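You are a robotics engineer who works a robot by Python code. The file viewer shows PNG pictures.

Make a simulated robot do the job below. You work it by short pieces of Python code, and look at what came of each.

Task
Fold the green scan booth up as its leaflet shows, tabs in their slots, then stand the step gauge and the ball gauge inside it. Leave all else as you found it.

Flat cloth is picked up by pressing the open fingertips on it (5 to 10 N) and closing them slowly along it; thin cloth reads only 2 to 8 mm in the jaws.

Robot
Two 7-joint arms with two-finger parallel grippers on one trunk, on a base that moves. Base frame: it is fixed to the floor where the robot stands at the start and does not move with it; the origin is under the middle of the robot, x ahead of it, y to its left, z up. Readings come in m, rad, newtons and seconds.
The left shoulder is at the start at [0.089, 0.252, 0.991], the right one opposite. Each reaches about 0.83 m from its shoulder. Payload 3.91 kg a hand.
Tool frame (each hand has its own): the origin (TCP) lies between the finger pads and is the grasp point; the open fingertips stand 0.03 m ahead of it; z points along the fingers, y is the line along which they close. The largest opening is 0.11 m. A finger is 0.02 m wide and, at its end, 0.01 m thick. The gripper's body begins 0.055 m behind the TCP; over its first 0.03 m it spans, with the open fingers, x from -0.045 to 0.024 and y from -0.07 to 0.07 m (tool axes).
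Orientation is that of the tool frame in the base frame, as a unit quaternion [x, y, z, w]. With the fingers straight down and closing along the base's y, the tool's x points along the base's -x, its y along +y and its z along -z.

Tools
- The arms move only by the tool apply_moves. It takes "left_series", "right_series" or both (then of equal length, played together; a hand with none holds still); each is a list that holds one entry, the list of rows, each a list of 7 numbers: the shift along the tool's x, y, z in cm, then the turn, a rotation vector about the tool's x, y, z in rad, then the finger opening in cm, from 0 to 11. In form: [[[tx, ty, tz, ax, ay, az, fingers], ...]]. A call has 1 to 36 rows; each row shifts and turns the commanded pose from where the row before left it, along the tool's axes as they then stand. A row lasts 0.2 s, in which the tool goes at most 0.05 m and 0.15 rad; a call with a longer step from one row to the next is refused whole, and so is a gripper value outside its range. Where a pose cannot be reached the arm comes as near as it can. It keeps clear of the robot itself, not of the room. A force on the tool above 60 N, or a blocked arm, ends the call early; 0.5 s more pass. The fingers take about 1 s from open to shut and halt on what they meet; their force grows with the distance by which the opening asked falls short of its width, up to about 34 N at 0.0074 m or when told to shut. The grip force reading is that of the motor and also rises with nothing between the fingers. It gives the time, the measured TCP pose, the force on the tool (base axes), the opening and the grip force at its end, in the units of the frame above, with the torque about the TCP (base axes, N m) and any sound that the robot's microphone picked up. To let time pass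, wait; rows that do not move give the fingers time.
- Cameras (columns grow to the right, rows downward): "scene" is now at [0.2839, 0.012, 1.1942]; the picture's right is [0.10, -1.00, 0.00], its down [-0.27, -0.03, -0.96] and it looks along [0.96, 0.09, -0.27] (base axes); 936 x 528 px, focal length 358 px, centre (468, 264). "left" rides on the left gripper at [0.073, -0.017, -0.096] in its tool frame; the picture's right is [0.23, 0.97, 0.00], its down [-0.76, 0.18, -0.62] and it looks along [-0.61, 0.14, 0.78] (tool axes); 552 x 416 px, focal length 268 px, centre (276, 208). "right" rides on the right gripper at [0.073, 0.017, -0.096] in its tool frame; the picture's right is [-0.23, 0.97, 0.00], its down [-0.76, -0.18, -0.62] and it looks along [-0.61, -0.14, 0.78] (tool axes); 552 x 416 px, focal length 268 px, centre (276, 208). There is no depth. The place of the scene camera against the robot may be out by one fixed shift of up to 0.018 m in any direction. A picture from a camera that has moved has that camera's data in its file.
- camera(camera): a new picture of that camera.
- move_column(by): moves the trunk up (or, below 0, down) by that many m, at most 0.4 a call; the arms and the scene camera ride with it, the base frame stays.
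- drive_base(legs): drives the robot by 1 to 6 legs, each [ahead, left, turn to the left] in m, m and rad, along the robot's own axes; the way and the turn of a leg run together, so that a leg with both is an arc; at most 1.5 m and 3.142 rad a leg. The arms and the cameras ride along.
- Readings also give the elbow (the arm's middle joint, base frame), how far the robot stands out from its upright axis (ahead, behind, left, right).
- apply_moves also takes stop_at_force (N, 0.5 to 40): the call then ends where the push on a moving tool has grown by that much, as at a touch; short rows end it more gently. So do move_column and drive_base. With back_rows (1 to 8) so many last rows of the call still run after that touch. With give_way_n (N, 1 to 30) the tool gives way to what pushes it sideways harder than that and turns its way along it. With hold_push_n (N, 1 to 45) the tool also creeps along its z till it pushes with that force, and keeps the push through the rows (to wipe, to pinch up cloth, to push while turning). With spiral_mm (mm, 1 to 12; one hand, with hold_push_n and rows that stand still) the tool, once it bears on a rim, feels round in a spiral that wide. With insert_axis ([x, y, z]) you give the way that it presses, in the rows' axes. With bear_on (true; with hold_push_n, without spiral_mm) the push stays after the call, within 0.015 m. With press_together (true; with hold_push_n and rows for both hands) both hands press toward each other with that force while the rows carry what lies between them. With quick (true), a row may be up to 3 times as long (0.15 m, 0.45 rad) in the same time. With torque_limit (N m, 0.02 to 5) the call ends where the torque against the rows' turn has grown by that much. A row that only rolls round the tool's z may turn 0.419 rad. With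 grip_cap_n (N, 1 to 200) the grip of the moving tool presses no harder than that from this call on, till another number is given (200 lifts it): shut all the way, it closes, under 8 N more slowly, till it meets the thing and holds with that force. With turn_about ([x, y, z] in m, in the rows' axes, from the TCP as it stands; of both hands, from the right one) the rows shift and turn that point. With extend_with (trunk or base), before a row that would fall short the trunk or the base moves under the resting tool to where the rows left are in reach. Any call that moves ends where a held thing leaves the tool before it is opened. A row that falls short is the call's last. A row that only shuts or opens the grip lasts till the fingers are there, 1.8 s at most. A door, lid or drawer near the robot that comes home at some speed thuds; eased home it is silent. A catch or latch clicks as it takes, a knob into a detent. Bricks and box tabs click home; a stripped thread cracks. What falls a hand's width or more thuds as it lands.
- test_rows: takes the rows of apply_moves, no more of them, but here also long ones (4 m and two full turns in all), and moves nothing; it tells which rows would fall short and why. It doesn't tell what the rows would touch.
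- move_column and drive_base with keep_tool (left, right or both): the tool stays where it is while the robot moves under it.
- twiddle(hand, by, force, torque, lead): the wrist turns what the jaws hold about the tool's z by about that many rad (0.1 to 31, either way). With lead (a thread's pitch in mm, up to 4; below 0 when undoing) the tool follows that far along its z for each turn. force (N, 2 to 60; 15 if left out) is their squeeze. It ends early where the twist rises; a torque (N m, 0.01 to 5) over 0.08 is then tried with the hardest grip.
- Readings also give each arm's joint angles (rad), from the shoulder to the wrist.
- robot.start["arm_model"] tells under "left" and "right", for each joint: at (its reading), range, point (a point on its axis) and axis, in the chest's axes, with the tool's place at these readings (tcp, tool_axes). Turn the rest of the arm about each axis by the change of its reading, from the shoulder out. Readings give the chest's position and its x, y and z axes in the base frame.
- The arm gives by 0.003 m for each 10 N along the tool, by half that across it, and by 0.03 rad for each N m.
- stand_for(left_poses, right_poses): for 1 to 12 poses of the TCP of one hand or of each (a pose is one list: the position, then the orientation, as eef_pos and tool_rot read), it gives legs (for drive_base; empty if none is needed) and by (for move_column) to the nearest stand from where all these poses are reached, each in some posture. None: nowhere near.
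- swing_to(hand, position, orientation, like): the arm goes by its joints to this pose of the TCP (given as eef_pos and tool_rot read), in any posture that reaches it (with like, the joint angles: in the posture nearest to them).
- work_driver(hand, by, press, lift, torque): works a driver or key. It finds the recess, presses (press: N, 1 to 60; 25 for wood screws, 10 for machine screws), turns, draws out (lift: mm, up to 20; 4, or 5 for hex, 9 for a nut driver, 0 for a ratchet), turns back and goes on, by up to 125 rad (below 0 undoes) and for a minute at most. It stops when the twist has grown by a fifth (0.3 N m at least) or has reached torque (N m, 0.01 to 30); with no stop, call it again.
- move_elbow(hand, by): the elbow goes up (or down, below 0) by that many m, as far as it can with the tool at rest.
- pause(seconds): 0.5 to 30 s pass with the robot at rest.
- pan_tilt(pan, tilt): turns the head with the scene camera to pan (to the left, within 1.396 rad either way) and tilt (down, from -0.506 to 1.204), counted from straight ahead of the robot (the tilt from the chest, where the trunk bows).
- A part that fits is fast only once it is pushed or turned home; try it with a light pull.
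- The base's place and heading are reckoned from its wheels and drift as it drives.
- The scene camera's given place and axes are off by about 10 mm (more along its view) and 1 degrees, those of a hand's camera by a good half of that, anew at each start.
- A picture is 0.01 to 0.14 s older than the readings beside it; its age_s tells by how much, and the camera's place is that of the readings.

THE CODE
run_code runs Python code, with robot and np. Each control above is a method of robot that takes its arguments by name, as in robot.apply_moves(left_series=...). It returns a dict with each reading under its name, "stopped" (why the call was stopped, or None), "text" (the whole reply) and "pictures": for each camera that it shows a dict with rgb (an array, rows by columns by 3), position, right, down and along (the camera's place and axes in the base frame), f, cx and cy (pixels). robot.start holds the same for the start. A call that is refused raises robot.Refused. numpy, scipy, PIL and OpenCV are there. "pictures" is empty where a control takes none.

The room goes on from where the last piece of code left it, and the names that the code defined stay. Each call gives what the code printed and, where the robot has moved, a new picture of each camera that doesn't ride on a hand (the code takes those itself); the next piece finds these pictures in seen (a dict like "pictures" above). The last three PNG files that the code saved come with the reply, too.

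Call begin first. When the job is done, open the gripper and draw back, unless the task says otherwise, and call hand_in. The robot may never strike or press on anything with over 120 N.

Request:
begin()

```text
The code runs in /workdir/runs/start0.
clock: 0.0
left_eef_pos: [0.4657, 0.1111, 1.0224]
left_tool_rot: [0.0, 1.0, -0.001, 0.0]
left_force: [0.3, 0.0, 0.3]
left_wrist_torque: [-0.02, -0.01, 0.01]
left_grip_width: 0.1101
left_grasp_force: 0.1
left_joint angles: [2.435, 0.464, -1.178, 1.742, -1.255, 2.011, -1.751]
left_elbow: [0.3883, 0.378, 1.0727]
right_eef_pos: [0.34, -0.266, 1.1098]
right_tool_rot: [0.0, 1.0, 0.002, 0.0]
right_force: [-0.1, -0.1, 0.4]
right_wrist_torque: [0.01, 0.03, -0.01]
right_grip_width: 0.1102
right_grasp_force: 0.0
right_joint angles: [0.466, 2.271, 0.913, 1.998, -0.648, 1.761, -2.222]
right_elbow: [0.1442, -0.4914, 1.2149]
trunk travel left (down, up): [-0.25, 0.264]
robot x, y, heading: [0.0008, 0.0015, -0.0]
stands out: [0.512, 0.321, 0.449, 0.57]
chest position: [0.0726, -0.0003, 1.0014]
chest axes: [[0.8068, 0.0, -0.5908], [0.0, 1.0, 0.0], [0.5908, 0.0, 0.8068]]
head pan, tilt: [0.096, 0.272]
at 0 s; pictures: scene
```

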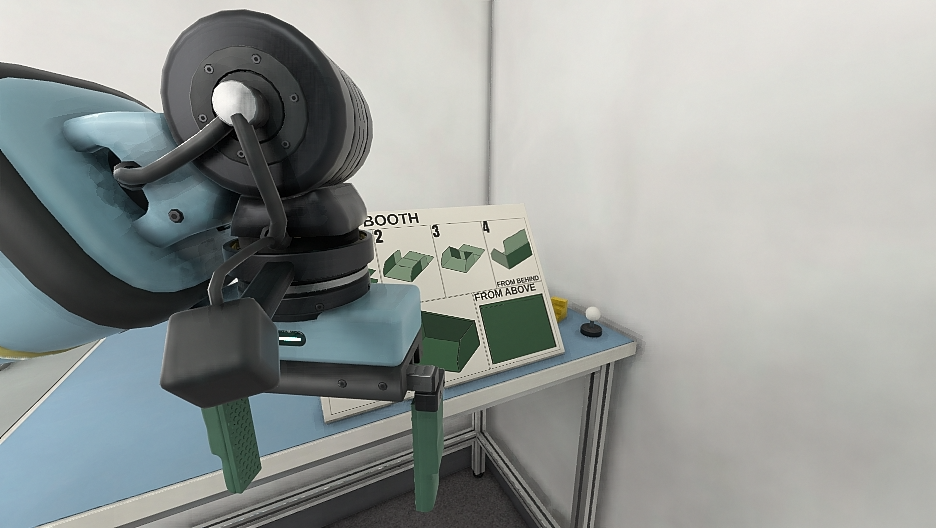

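```python
import json
from PIL import Image
print({k:(v if k not in('pictures','text') else None) for k,v in robot.start.items()})
def save(p,name,scale=1):
    im=Image.fromarray(np.asarray(p['rgb']).astype(np.uint8))
    if scale!=1: im=im.resize((int(im.width*scale),int(im.height*scale)),Image.LANCZOS)
    im.save(name)
for c in ['left','right']:
    r=robot.camera(camera=c)
    print(r.keys(), {k:v for k,v in r['pictures'][c].items() if k!='rgb'})
    save(r['pictures'][c],c+'.png')
```

```text
{'stopped': None, 'text': None, 'clock': 0.0, 'left_eef_pos': [0.4657, 0.1111, 1.0224], 'left_tool_rot': [0.0, 1.0, -0.001, 0.0], 'left_force': [0.3, 0.0, 0.3], 'left_wrist_torque': [-0.02, -0.01, 0.01], 'left_grip_width': 0.1101, 'left_grasp_force': 0.1, 'left_joint angles': [2.435, 0.464, -1.178, 1.742, -1.255, 2.011, -1.751], 'left_elbow': [0.3883, 0.378, 1.0727], 'right_eef_pos': [0.34, -0.266, 1.1098], 'right_tool_rot': [0.0, 1.0, 0.002, 0.0], 'right_force': [-0.1, -0.1, 0.4], 'right_wrist_torque': [0.01, 0.03, -0.01], 'right_grip_width': 0.1102, 'right_grasp_force': 0.0, 'right_joint angles': [0.466, 2.271, 0.913, 1.998, -0.648, 1.761, -2.222], 'right_elbow': [0.1442, -0.4914, 1.2149], 'trunk travel left (down, up)': [-0.25, 0.264], 'robot x, y, heading': [0.0008, 0.0015, -0.0], 'stands out': [0.512, 0.321, 0.449, 0.57], 'chest position': [0.0726, -0.0003, 1.0014], 'chest axes': [[0.8068, 0.0, -0.5908], [0.0, 1.0, 0.0], [0.5908, 0.0, 0.8068]], 'head pan, tilt': [0.096, 0.272], 'pictures': None, 'arm_model': {'left': {'at': [2.43404, 0.46426, -1.1781, 1.74236, -1.25454, 2.00992, -1.75004], 'range': [[-1.15192, 2.96706], [-0.40143, 2.56563], [-2.56563, 2.56563], [0.03491, 2.51327], [-2.86234, 2.86234], [-2.00713, 2.00713], [-3.00197, 3.00197]], 'point': [[0.02, 0.182, 0.0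], [0.02, 0.252, 0.0], [0.078, 0.2967, 0.0678], [0.2128, 0.3762, 0.243], [0.2179, 0.2977, 0.3091], [0.1927, 0.1117, 0.4008], [0.2252, 0.1117, 0.3565]], 'axis': [[0.0, -1.0, 0.0], [-0.76, 0.0, 0.65], [-0.5812, -0.4478, -0.6795], [0.8135, -0.3422, -0.4702], [0.1209, 0.8904, -0.4389], [0.7937, 0.1788, 0.5815], [-0.5911, 0.0003, 0.8066]], 'slides': [False, False, False, False, False, False, False], 'tcp': [0.305, 0.1116, 0.2476], 'tool_axes': [[-0.8066, -0.0005, -0.5911], [-0.0002, 1.0, -0.0006], [0.5911, -0.0003, -0.8066]]}, 'right': {'at': [0.4667, 2.26998, 0.91298, 1.99858, -0.64699, 1.76051, -2.22215], 'range': [[-1.15192, 2.96706], [-0.40143, 2.56563], [-2.56563, 2.56563], [0.03491, 2.51327], [-2.86234, 2.86234], [-2.00713, 2.00713], [-3.00197, 3.00197]], 'point': [[0.02, -0.182, 0.0], [0.02, -0.252, 0.0], [-0.0089, -0.3284, 0.0574], [-0.0682, -0.4914, 0.2157], [-0.0364, -0.4292, 0.2911], [0.0407, -0.2661, 0.3964], [0.0732, -0.2661, 0.3521]], 'axis': [[0.0, -1.0, 0.0], [-0.893, 0.0, -0.45], [-0.2896, -0.7654, 0.5747], [-0.9173, 0.3935, 0.0618], [0.369, 0.7809, 0.5041], [-0.6414, 0.6064, -0.47], [0.5911, 0.0, -0.8066]], 'slides': [False, False, False, False, False, False, False], 'tcp': [0.153, -0.2661, 0.2432], 'tool_axes': [[-0.8066, 0.0001, -0.5911], [0.0001, 1.0, 0.0001], [0.5911, 0.0, -0.8066]]}}}
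dict_keys(['stopped', 'text', 'taken', 'pictures']) {'position': array([0.3937, 0.0943, 1.1186]), 'right': array([-2.278e-01,  9.737e-01, -1.000e-04]), 'down': array([0.7613, 0.1782, 0.6234]), 'along': array([ 0.6071,  0.142 , -0.7819]), 'f': 267.8, 'cx': 276.0, 'cy': 208.0, 'age_s': 0.053}
dict_keys(['stopped', 'text', 'taken', 'pictures']) {'position': array([ 0.2682, -0.2478,  1.2044]), 'right': array([0.2264, 0.974 , 0.001 ]), 'down': array([ 0.7615, -0.1776,  0.6234]), 'along': array([ 0.6074, -0.1404, -0.7819]), 'f': 267.8, 'cx': 276.0, 'cy': 208.0, 'age_s': 0.031}
at 0 s; pictures: left.png, right.png
```

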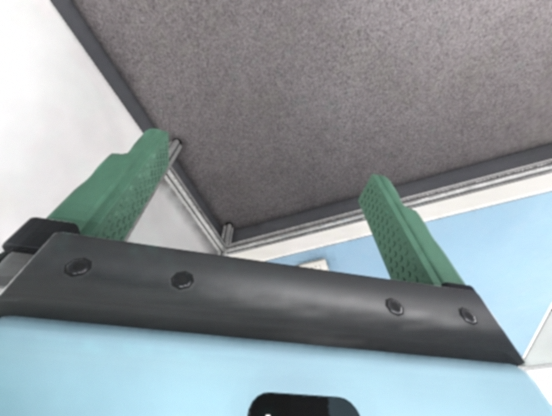

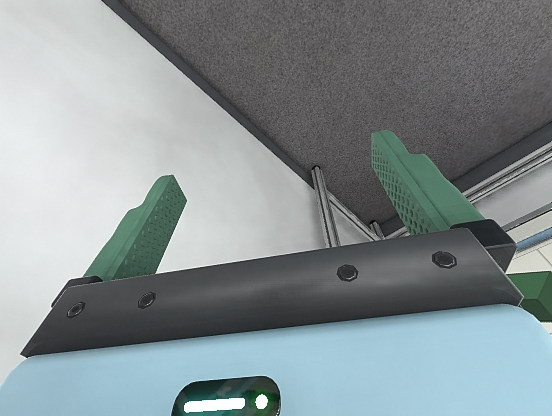

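```python
from scipy.spatial.transform import Rotation as Rot
import cv2
S={}
def upd(r):
    for k,v in r.items():
        if k not in('pictures','text'): S[k]=v
    return r
upd(robot.start)
def pose(h): return np.array(S[h+'_eef_pos'],float), Rot.from_quat(S[h+'_tool_rot'])
def show(r,keys=None):
    print('stopped:',r.get('stopped'))
    for h in('left','right'):
        if h+'_eef_pos' in r: print(h,r[h+'_eef_pos'],r[h+'_tool_rot'],'F',r[h+'_force'],'w',r[h+'_grip_width'],r[h+'_grasp_force'])
r=upd(robot.swing_to(hand='left',position=[0.32,0.30,1.11],orientation=[0,1,0,0]))
print(r['text'])
r=upd(robot.pan_tilt(pan=0.3,tilt=0.4)); print(r['text'])
```

```text
clock: 9.0
left_eef_pos: [0.3203, 0.3004, 1.1093]
left_tool_rot: [0.001, 1.0, -0.001, 0.002]
left_force: [0.1, 0.2, -1.1]
left_wrist_torque: [-0.01, 0.0, 0.02]
left_grip_width: 0.1101
left_grasp_force: 0.1
left_joint angles: [0.159, 2.059, 1.367, 2.039, 2.41, -1.993, 1.093]
left_elbow: [0.1772, 0.5316, 1.1503]
right_eef_pos: [0.34, -0.266, 1.1098]
right_tool_rot: [0.0, 1.0, 0.002, 0.0]
right_force: [0.8, 0.1, -0.3]
right_wrist_torque: [0.0, -0.03, 0.0]
right_grip_width: 0.1102
right_grasp_force: 0.1
right_joint angles: [0.461, 2.267, 0.918, 2.0, -0.649, 1.761, -2.218]
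right_elbow: [0.1471, -0.4903, 1.2184]
trunk travel left (down, up): [-0.25, 0.264]
robot x, y, heading: [0.0008, 0.0015, -0.0]
stands out: [0.392, 0.321, 0.603, 0.57]
chest position: [0.0725, 0.0, 1.0035]
chest axes: [[0.8073, 0.0, -0.5901], [0.0, 1.0, 0.0], [0.5901, 0.0, 0.8073]]
head pan, tilt: [0.096, 0.272]
clock: 10.2
left_eef_pos: [0.3205, 0.3004, 1.1092]
left_tool_rot: [0.001, 1.0, -0.001, 0.002]
left_force: [-0.3, -0.4, 0.2]
left_wrist_torque: [0.0, 0.01, -0.02]
left_grip_width: 0.1101
left_grasp_force: 0.0
left_joint angles: [0.159, 2.059, 1.365, 2.039, 2.41, -1.993, 1.091]
left_elbow: [0.1763, 0.5338, 1.1524]
right_eef_pos: [0.34, -0.266, 1.1098]
right_tool_rot: [0.0, 1.0, 0.002, 0.0]
right_force: [-0.2, 0.1, -0.6]
right_wrist_torque: [0.02, 0.0, 0.01]
right_grip_width: 0.1102
right_grasp_force: 0.0
right_joint angles: [0.461, 2.267, 0.918, 2.0, -0.649, 1.761, -2.218]
right_elbow: [0.1471, -0.4903, 1.2184]
trunk travel left (down, up): [-0.25, 0.264]
robot x, y, heading: [0.0008, 0.0015, -0.0]
stands out: [0.392, 0.321, 0.603, 0.57]
chest position: [0.0726, 0.0, 1.0035]
chest axes: [[0.8073, 0.0, -0.5902], [0.0, 1.0, 0.0], [0.5902, 0.0, 0.8073]]
head pan, tilt: [0.298, 0.4]
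at 10 s; pictures: scene
```

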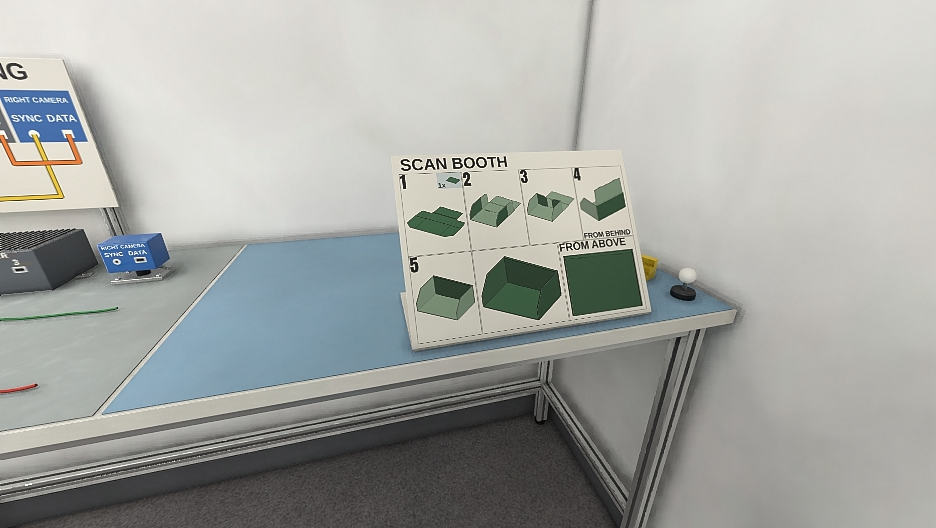

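```python
p=seen['scene']; print({k:v for k,v in p.items() if k!='rgb'})
def crop(p,box,name,scale=4):
    im=Image.fromarray(np.asarray(p['rgb']).astype(np.uint8)).crop(box)
    im=im.resize((int(im.width*scale),int(im.height*scale)),Image.BICUBIC); im.save(name)
crop(p,(380,140,720,360),'a.png',4)
def look(pan,tilt):
    upd(robot.pan_tilt(pan=pan,tilt=tilt)); return robot.camera(camera='scene')['pictures']['scene']
P0=p
p1=look(1.2,0.45); save(p1,'b.png')
p2=look(-1.2,0.45); save(p2,'c.png')
```

```text
{'position': array([0.2766, 0.0363, 1.1793]), 'right': array([ 0.2943, -0.9557,  0.    ]), 'down': array([-0.3713, -0.1143, -0.9215]), 'along': array([ 0.8806,  0.2712, -0.3885]), 'f': 358.3, 'cx': 468.0, 'cy': 264.0, 'age_s': 0.047}
at 14 s; pictures: scene, a.png, b.png, c.png
```

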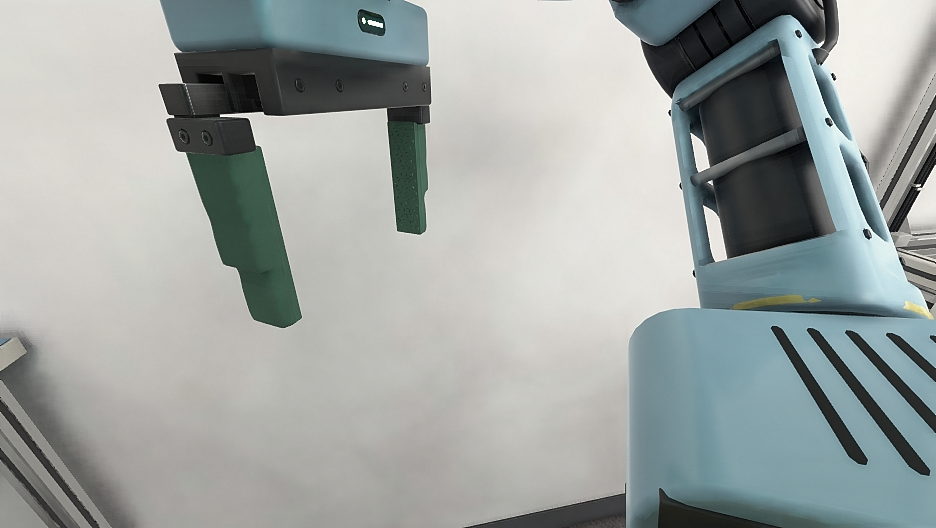

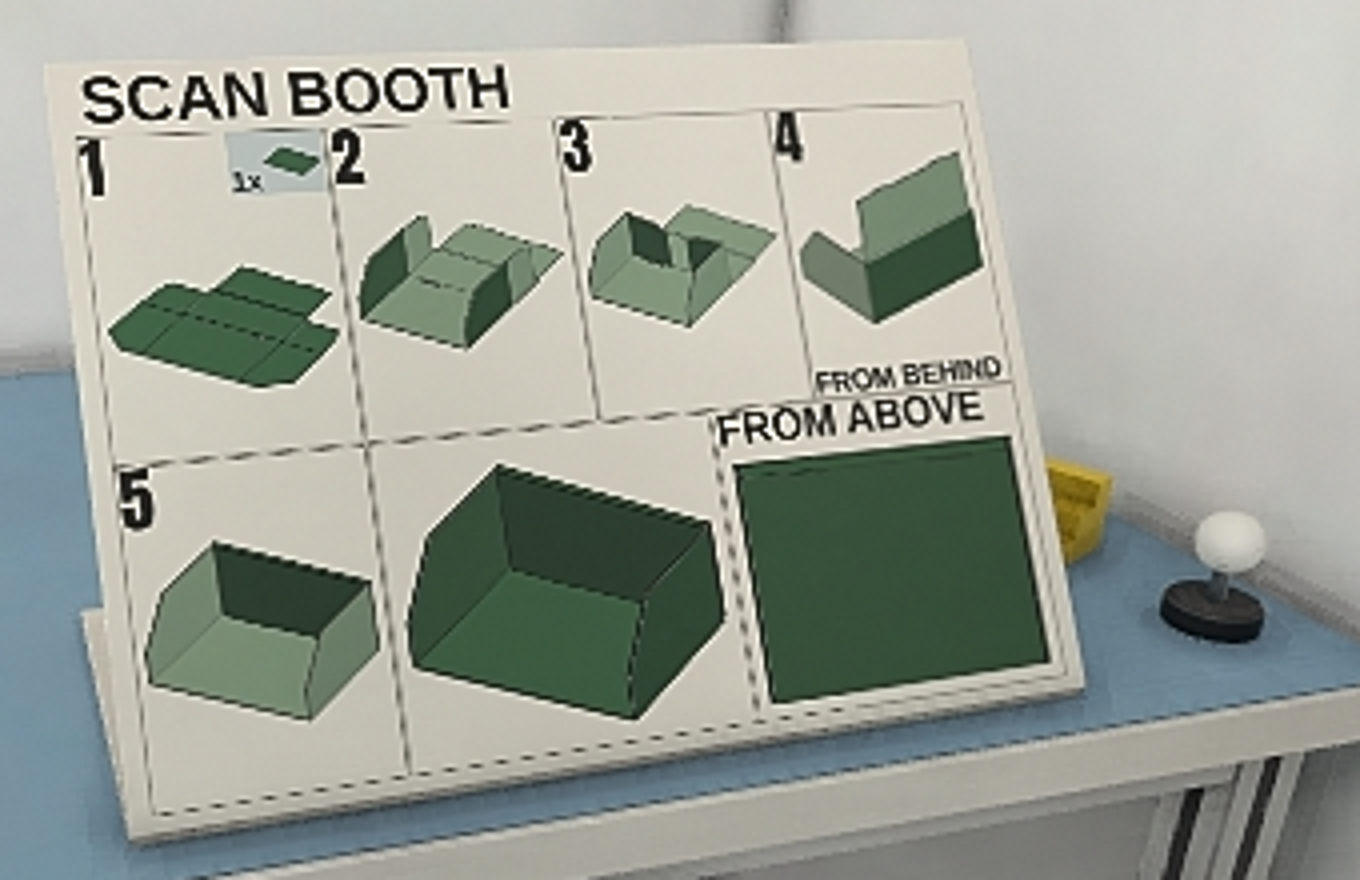

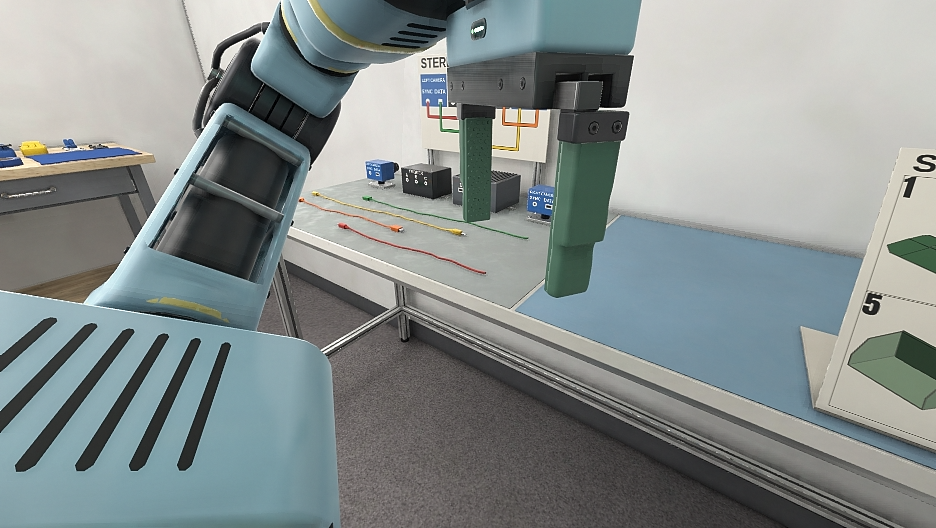

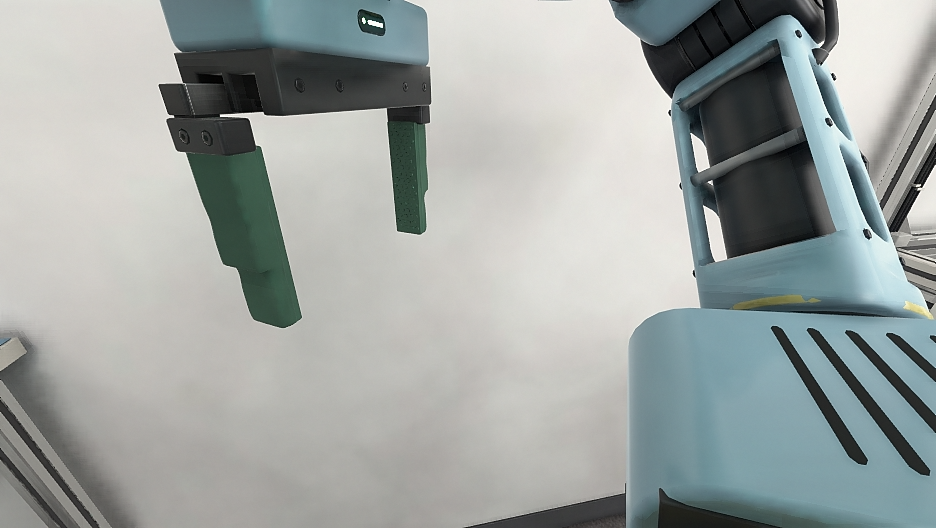

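```python
def ray(p,u,v):
    d=np.array(p['along'])+np.array(p['right'])*(u-p['cx'])/p['f']+np.array(p['down'])*(v-p['cy'])/p['f']
    return np.array(p['position']),d/np.linalg.norm(d)
def onz(p,u,v,z):
    o,d=ray(p,u,v); return o+d*(z-o[2])/d[2]
def proj(p,X):
    X=np.asarray(X,float)-p['position']; z=X@p['along']
    return np.stack([p['cx']+p['f']*(X@p['right'])/z,p['cy']+p['f']*(X@p['down'])/z],-1)
def tri(obs):
    A=np.zeros((3,3));b=np.zeros(3)
    for p,u,v in obs:
        o,d=ray(p,u,v);M=np.eye(3)-np.outer(d,d);A+=M;b+=M@o
    X=np.linalg.solve(A,b)
    return X,[np.round(proj(p,X)-[u,v],1) for p,u,v in obs]
for z in(0.75,0.8,0.85):
    print(z,[np.round(onz(P0,u,v,z),3) for u,v in[(105,413),(735,310),(245,246),(415,350),(650,312),(683,295)]])
print('leg foot',onz(P0,541,422,0))
print(onz(p2,470,527,0.1),onz(p2,625,496,0.1))
p=look(1.39,0.2); save(p,'a.png')
p=look(0.8,0.3); save(p,'b.png')
```

```text
0.75 [array([0.515, 0.699, 0.75 ]), array([ 1.168, -0.35 ,  0.75 ]), array([1.175, 1.13 , 0.75 ]), array([0.803, 0.307, 0.75 ]), array([ 1.099, -0.156,  0.75 ]), array([ 1.216, -0.25 ,  0.75 ])]
0.8 [array([0.487, 0.622, 0.8  ]), array([ 1.064, -0.305,  0.8  ]), array([1.07 , 1.003, 0.8  ]), array([0.742, 0.276, 0.8  ]), array([ 1.003, -0.134,  0.8  ]), array([ 1.107, -0.217,  0.8  ])]
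0.85 [array([0.459, 0.545, 0.85 ]), array([ 0.96, -0.26,  0.85]), array([0.966, 0.875, 0.85 ]), array([0.681, 0.244, 0.85 ]), array([ 0.907, -0.111,  0.85 ]), array([ 0.998, -0.183,  0.85 ])]
leg foot [1.42915396 0.07499815 0.        ]
[ 0.40334935 -0.64454358  0.1       ] [ 0.00825223 -0.88708882  0.1       ]
at 18 s; pictures: scene, a.png, b.png
```

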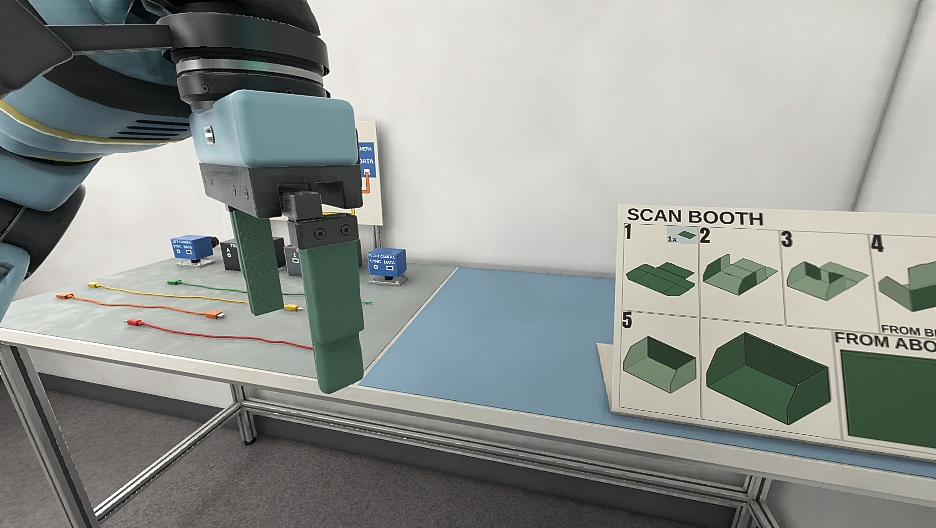

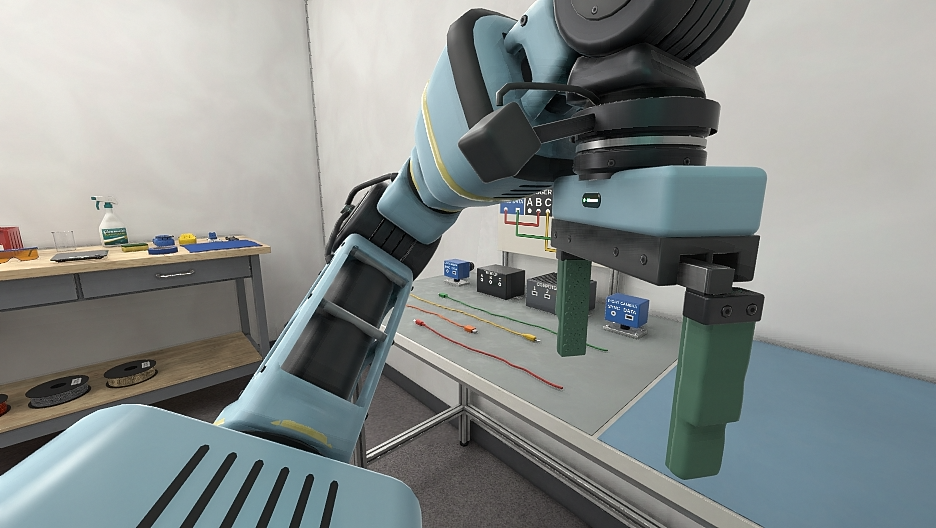

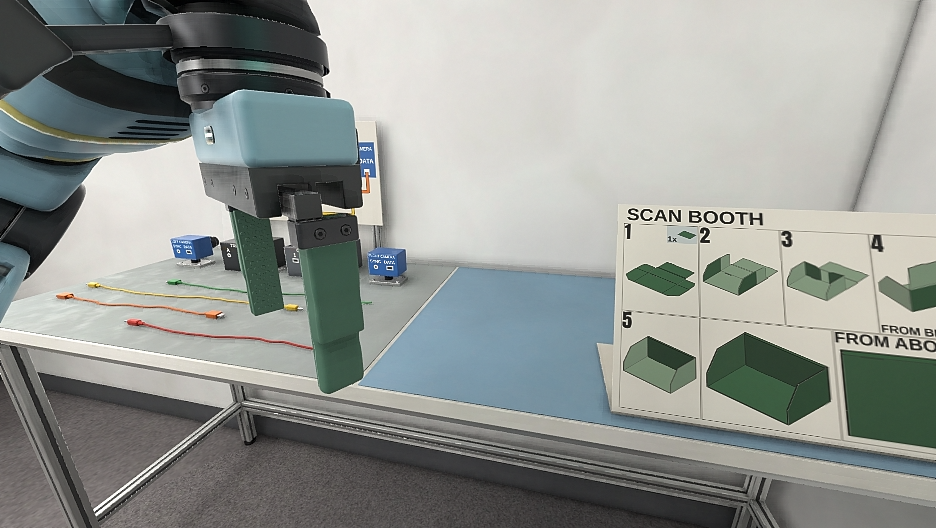

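```python
r=upd(robot.drive_base(legs=[[-0.15,0.25,0.0],[0,0,0.556]])); print(r['stopped'],r['robot x, y, heading'])
p=look(0.0,0.35); save(p,'a.png'); P1=p
r=upd(robot.drive_base(legs=[[0,0,1.7]])); print(r['stopped'],r['robot x, y, heading'])
p=look(0.0,0.25); save(p,'b.png'); P2=p
r=upd(robot.drive_base(legs=[[0,0,1.3]])); print(r['stopped'],r['robot x, y, heading'])
```

```text
None [-0.1501, 0.2495, 0.565]
None [-0.149, 0.2542, 2.282]
None [-0.1491, 0.251, -2.682]
at 33 s; pictures: scene, a.png, b.png
```

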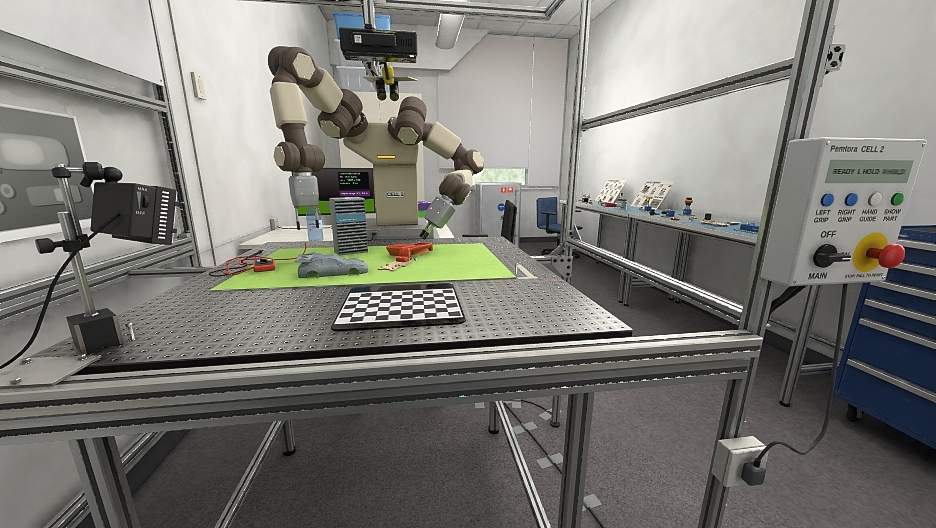

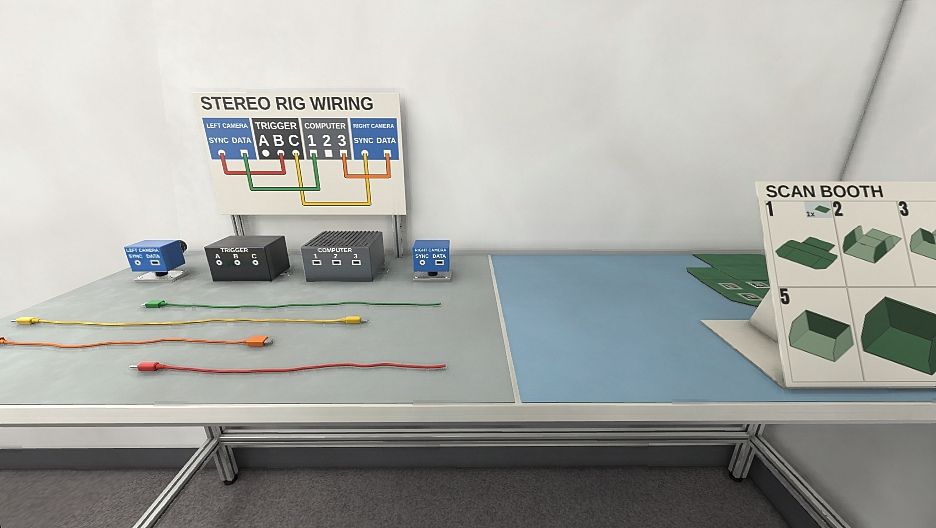

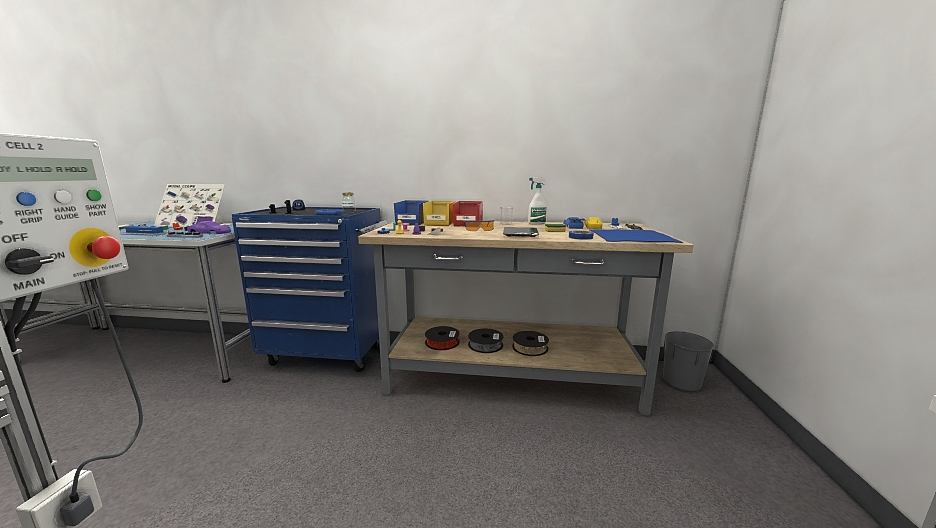

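```python
r=upd(robot.drive_base(legs=[[0,0,-1.5],[0,0,-1.52]])); print(r['stopped'],r['robot x, y, heading'])
r=upd(robot.move_column(by=0.26)); print(r['text'])
p=look(-0.5,0.5); P3=p; print({k:v for k,v in p.items() if k!='rgb'})
```

```text
None [-0.1481, 0.2568, 0.506]
clock: 44.9
left_eef_pos: [-0.0141, 0.6699, 1.3677]
left_tool_rot: [-0.249, 0.968, 0.001, -0.002]
left_force: [-0.2, -0.8, 0.7]
left_wrist_torque: [-0.02, 0.02, -0.03]
left_grip_width: 0.1101
left_grasp_force: 0.0
left_joint angles: [-0.016, 2.384, 0.654, 1.829, 2.452, -1.676, 0.648]
left_elbow: [-0.3149, 0.6924, 1.5038]
right_eef_pos: [0.2773, 0.185, 1.367]
right_tool_rot: [-0.25, 0.968, -0.001, -0.003]
right_force: [0.6, 0.3, 0.0]
right_wrist_torque: [0.0, -0.01, 0.0]
right_grip_width: 0.1102
right_grasp_force: 0.0
right_joint angles: [-0.15, 2.433, 0.789, 1.775, -0.696, 1.665, -2.419]
right_elbow: [0.1574, -0.092, 1.5041]
trunk travel left (down, up): [-0.511, 0.004]
robot x, y, heading: [-0.148, 0.2568, 0.508]
stands out: [0.396, 0.28, 0.549, 0.534]
chest position: [-0.1618, 0.2452, 1.2588]
chest axes: [[0.8662, 0.4802, -0.138], [-0.4848, 0.8746, 0.0001], [0.1207, 0.0668, 0.9904]]
head pan, tilt: [0.0, 0.25]
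{'position': array([-0.0177,  0.2598,  1.4519]), 'right': array([ 0.0068, -1.    ,  0.    ]), 'down': array([-0.4772, -0.0033, -0.8788]), 'along': array([ 0.8787,  0.006 , -0.4772]), 'f': 358.3, 'cx': 468.0, 'cy': 264.0, 'age_s': 0.036}
at 46 s; pictures: scene
```

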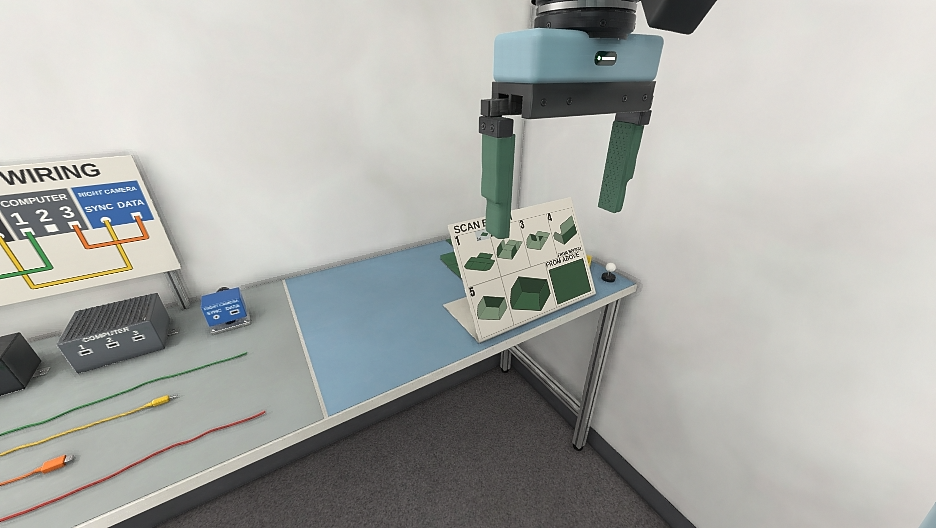

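```python
A=tri([(P0,105,413),(P1,522,402),(P3,329,416)]);print(A)
B=tri([(P0,247,246),(P1,492,255),(P3,286,280)]);print(B)
C=tri([(P0,735,310),(P3,637,285)]);print(C)
print('leaf TL',tri([(P0,391,156),(P1,755,181),(P3,447,224)]))
print('leaf BL',tri([(P0,413,350),(P1,785,388),(P3,479,342)]))
print('leaf TR',tri([(P0,621,150),(P3,570,198)]))
print('leaf BR',tri([(P0,651,312),(P3,596,291)]))
print('foot back',tri([(P0,401,293),(P1,700,321),(P3,444,304)]))
print('ball',tri([(P0,688,275),(P3,611,267)]))
```

```text
(array([0.4595656 , 0.54576584, 0.84694715]), [array([0.8, 1.6]), array([ 4.6, -0.6]), array([-3.7,  0.9])])
(array([0.96625276, 0.86577636, 0.85226405]), [array([ 0.7, -0.5]), array([3.6, 0.2]), array([-4. ,  1.2])])
(array([ 0.89575114, -0.23516352,  0.8837267 ]), [array([ 2.8, -1.1]), array([-1.3,  0.8])])
leaf TL (array([0.80709351, 0.32530823, 1.11599836]), [array([1.5, 0.1]), array([4.8, 0.1]), array([-3.2,  0.1])])
leaf BL (array([0.67934599, 0.24404136, 0.84952734]), [array([1.8, 0.8]), array([4.4, 0. ]), array([-2.8,  0.4])])
leaf TR (array([ 0.99833002, -0.03006374,  1.11962461]), [array([ 1.2, -0.9]), array([-0.7,  0.5])])
leaf BR (array([ 0.87022775, -0.10699205,  0.87516913]), [array([ 2.5, -2.6]), array([-1.2,  1.7])])
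foot back (array([0.84396901, 0.34651764, 0.84853401]), [array([1.9, 0.5]), array([ 4.8, -0.2]), array([-3.7,  0.7])])
ball (array([ 0.95066875, -0.17134769,  0.91439722]), [array([ 2.1, -1.2]), array([-1. ,  0.8])])
at 46 s; pictures: none, as the robot has not moved
```

```python
TH=0.56
RT=Rot.from_euler('z',TH)
def W(t): return RT.apply(np.asarray(t,float))
def T(w): return RT.inv().apply(np.asarray(w,float))
def basep():
    x,y,h=S['robot x, y, heading']; t=T([x,y,0]); return np.array([t[0],t[1],h-TH])
def goto(u,v,h=0,**kw):
    x,y,hh=S['robot x, y, heading']
    legs=[]
    dh=(TH+h-hh+np.pi)%(2*np.pi)-np.pi
    if abs(dh)>0.006: legs.append([0,0,dh]); hh=hh+dh
    d=Rot.from_euler('z',-hh).apply(W([u,v,0])-[x,y,0])
    legs.append([d[0],d[1],0])
    r=upd(robot.drive_base(legs=legs,**kw)); print('drive',r['stopped'],np.round(basep(),3)); return r
print(basep())
r=goto(0.25,0.05)
print(r['text'])
p=look(-0.45,0.6); P4=p
crop(p,(300,100,800,400),'a.png',3)
```

```text
[ 0.01093013  0.29624379 -0.052     ]
drive None [0.245 0.037 0.004]
clock: 49.9
left_eef_pos: [0.3031, 0.5876, 1.3702]
left_tool_rot: [-0.277, 0.961, 0.001, -0.002]
left_force: [0.1, 0.0, -0.2]
left_wrist_torque: [-0.01, 0.0, -0.02]
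left_grip_width: 0.1101
left_grasp_force: 0.1
left_joint angles: [-0.014, 2.384, 0.654, 1.826, 2.454, -1.681, 0.648]
left_elbow: [0.0001, 0.5922, 1.5043]
right_eef_pos: [0.6218, 0.1181, 1.3676]
right_tool_rot: [-0.278, 0.961, 0.0, -0.001]
right_force: [0.1, 0.3, 0.4]
right_wrist_torque: [0.0, 0.01, 0.0]
right_grip_width: 0.1102
right_grasp_force: 0.0
right_joint angles: [-0.145, 2.431, 0.791, 1.777, -0.696, 1.667, -2.417]
right_elbow: [0.5203, -0.1672, 1.5073]
trunk travel left (down, up): [-0.51, 0.004]
robot x, y, heading: [0.1883, 0.1615, 0.564]
stands out: [0.394, 0.28, 0.548, 0.535]
chest position: [0.1804, 0.1543, 1.2609]
chest axes: [[0.8375, 0.5286, -0.1382], [-0.5337, 0.8457, 0.0003], [0.1171, 0.0735, 0.9904]]
head pan, tilt: [-0.499, 0.497]
at 51 s; pictures: scene, a.png
```

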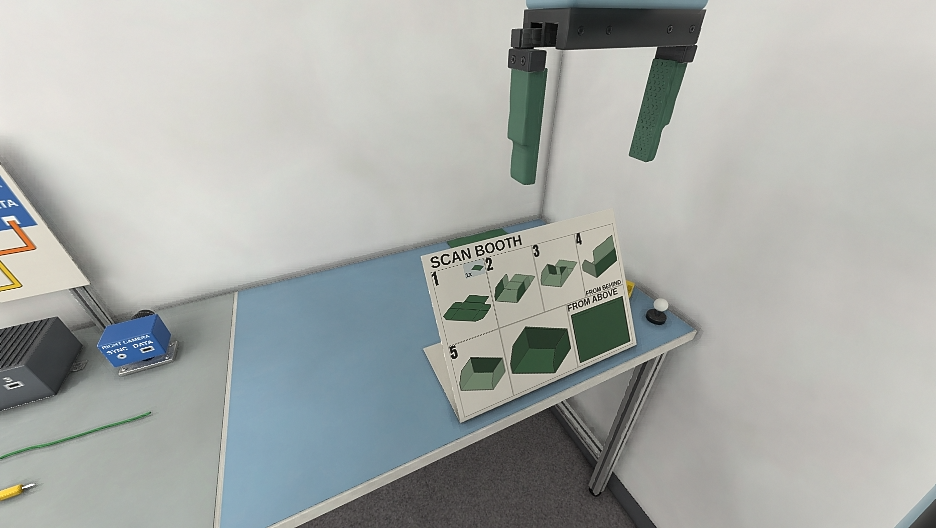

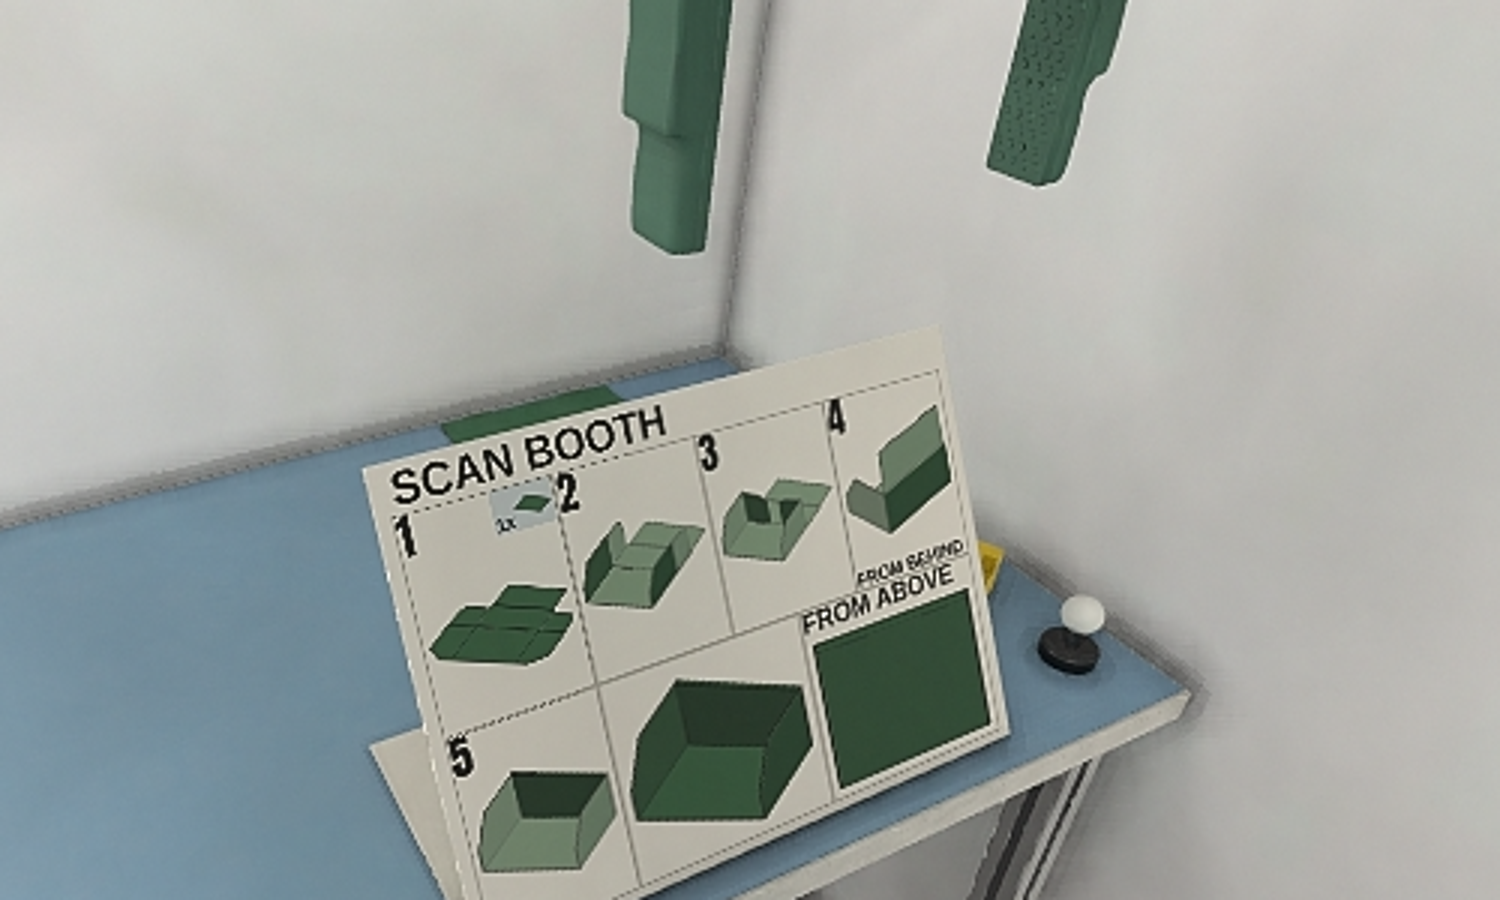

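```python
def ori(z,y):
    z=np.array(z,float);z/=np.linalg.norm(z);y=np.array(y,float);y-=z*(y@z);y/=np.linalg.norm(y)
    return Rot.from_matrix(np.stack([np.cross(y,z),y,z],1))   # in table frame
def tp(h):
    p,R=pose(h); return T(p),RT.inv()*R
def swing(h,p,R,**kw):
    r=upd(robot.swing_to(hand=h,position=list(map(float,W(p))),orientation=list(map(float,(RT*R).as_quat())),**kw)); st(r,h); return r
def st(r,hs=('left','right')):
    if isinstance(hs,str): hs=[hs]
    if r.get('stopped'): print('STOPPED:',r['stopped'])
    for k in r:
        if 'sound' in k or 'heard' in k: print(k,r[k])
    for h in hs:
        p,R=tp(h); M=R.as_matrix()
        print(h,'p',np.round(p,4),'z',np.round(M[:,2],2),'y',np.round(M[:,1],2),'F',np.round(T(S[h+'_force']),1),'w',S[h+'_grip_width'],S[h+'_grasp_force'],'el',np.round(T(S[h+'_elbow']),2))
def cam(c):
    p=dict(robot.camera(camera=c)['pictures'][c]); return tf(p)
def tf(p):
    p=dict(p)
    for k in('position','right','down','along'): p[k]=T(p[k])
    return p
def lookT(pan,tilt):
    upd(robot.pan_tilt(pan=pan,tilt=tilt)); return cam('scene')
r=goto(0.36,-0.05)
def stand(l=None,rr=None):
    kw={}
    f=lambda L:[list(map(float,W(p)))+list(map(float,(RT*R).as_quat())) for p,R in L]
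    if l: kw['left_poses']=f(l)
    if rr: kw['right_poses']=f(rr)
    r=robot.stand_for(**kw); return r['text']
R1=ori([0.2,0,-1],[0,1,0])
print(stand(rr=[([0.95,-0.38,1.27],R1)]))
r=swing('right',[0.95,-0.38,1.27],R1)
q=cam('right'); Q1=q; save(q,'a.png',2)
```

```text
drive None [ 0.366 -0.046 -0.002]
legs: [[0.075, 0.0, 0.0]]
by: 0.0
right p [ 0.9496 -0.381   1.2699] z [ 0.2   0.   -0.98] y [-0.  1.  0.] F [ 0.1  0.6 -0.4] w 0.1102 0.1 el [ 0.62 -0.46  1.42]
at 55 s; pictures: scene, a.png
```

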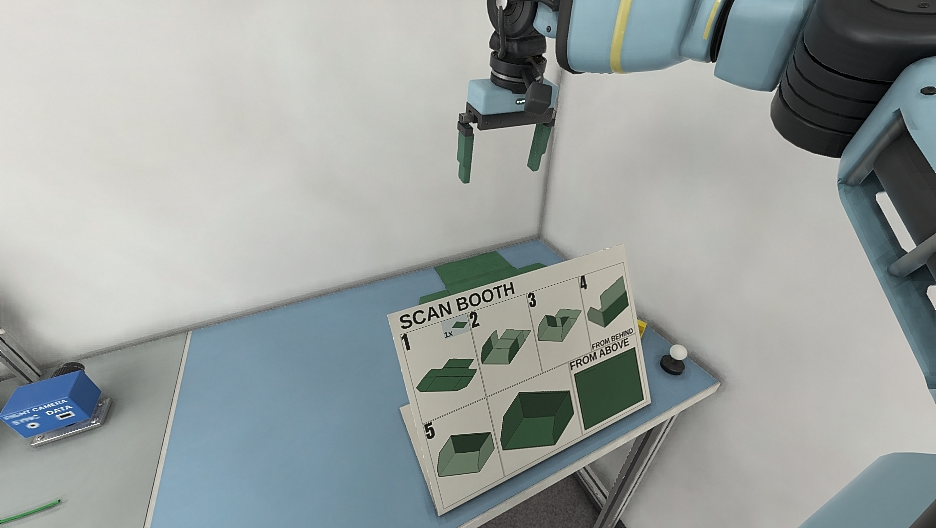

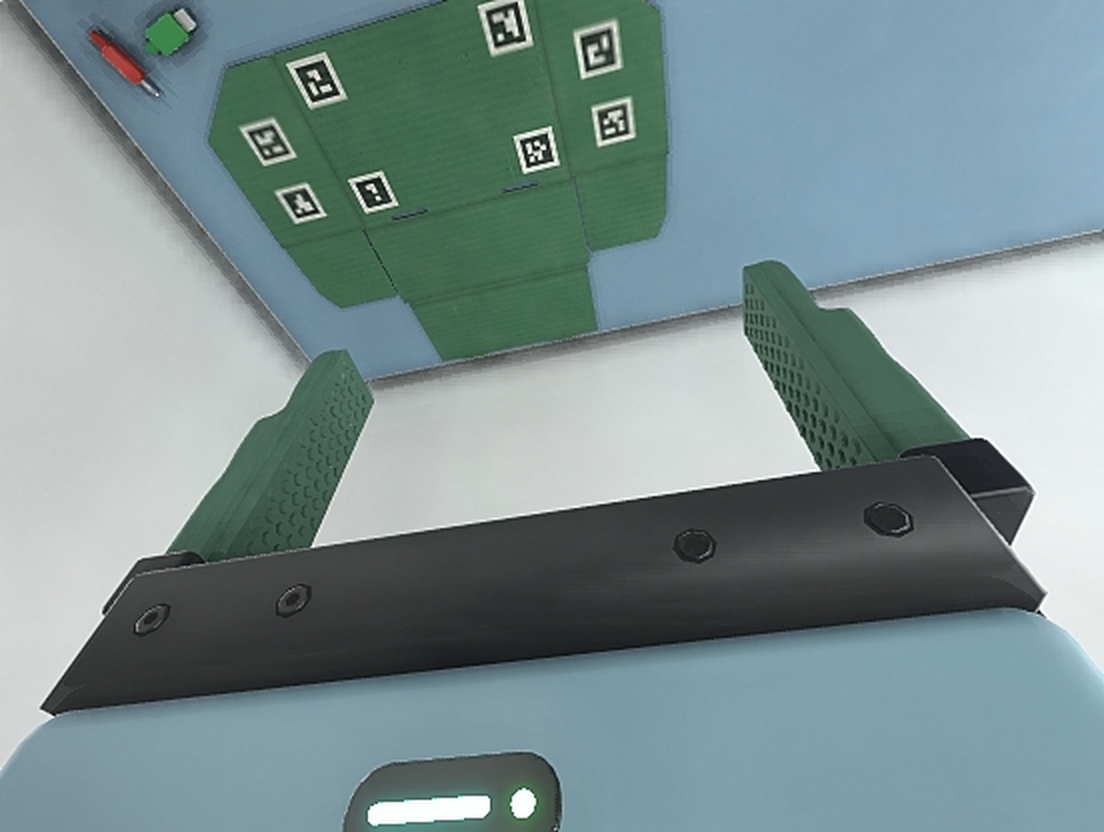

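```python
def ortho(p,u0,u1,v0,v1,z,res=0.0005,name=None,grid=0.05):
    # picture: up = +u, right = -v
    us=np.arange(u1,u0,-res); vs=np.arange(v1,v0,-res)
    U,V=np.meshgrid(us,vs,indexing='ij')
    X=np.stack([U,V,np.full_like(U,z)],-1); px=proj(p,X).astype(np.float32)
    im=cv2.remap(np.asarray(p['rgb']).astype(np.uint8),px[...,0]-0.5,px[...,1]-0.5,cv2.INTER_CUBIC)
    im=np.ascontiguousarray(im)
    if grid:
        for u in np.arange(np.ceil(u0/grid)*grid,u1,grid):
            r=int(round((u1-u)/res)); cv2.line(im,(0,r),(15,r),(255,0,0),1); cv2.putText(im,'%.2f'%u,(16,r+4),0,0.45,(255,0,0),1)
            for v in np.arange(np.ceil(v0/grid)*grid,v1,grid):
                c=int(round((v1-v)/res)); cv2.drawMarker(im,(c,r),(255,0,0),cv2.MARKER_CROSS,5,1)
        for v in np.arange(np.ceil(v0/grid)*grid,v1,grid):
            c=int(round((v1-v)/res)); cv2.line(im,(c,0),(c,15),(255,0,0),1); cv2.putText(im,'%.2f'%v,(c-18,28),0,0.45,(255,0,0),1)
    if name: Image.fromarray(im).save(name)
    return im
def lin_rows(h,targets,vmax=0.03,wmax=0.12,start=None,n=None):
    p,R=start if start else CMD.get(h) or tp(h)
    return None
R2=ori([-0.12,0,-1],[0,1,0])
print(stand(rr=[([0.97,-0.40,1.19],R2)]))
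r=swing('right',[0.93,-0.40,1.19],ori([0.0,0,-1],[0,1,0]))
q=cam('right'); Q2=q; save(q,'a.png',2)
ortho(q,0.85,1.32,-0.76,-0.15,0.852,name='b.png');
```

```text
legs: [[0.15, 0.0, 0.0]]
by: 0.0
right p [ 0.9277 -0.3996  1.1899] z [ 0.  0. -1.] y [-0.  1.  0.] F [-1.2  0.7  0.7] w 0.1102 0.0 el [ 0.63 -0.47  1.39]
at 56 s; pictures: scene, a.png, b.png
```

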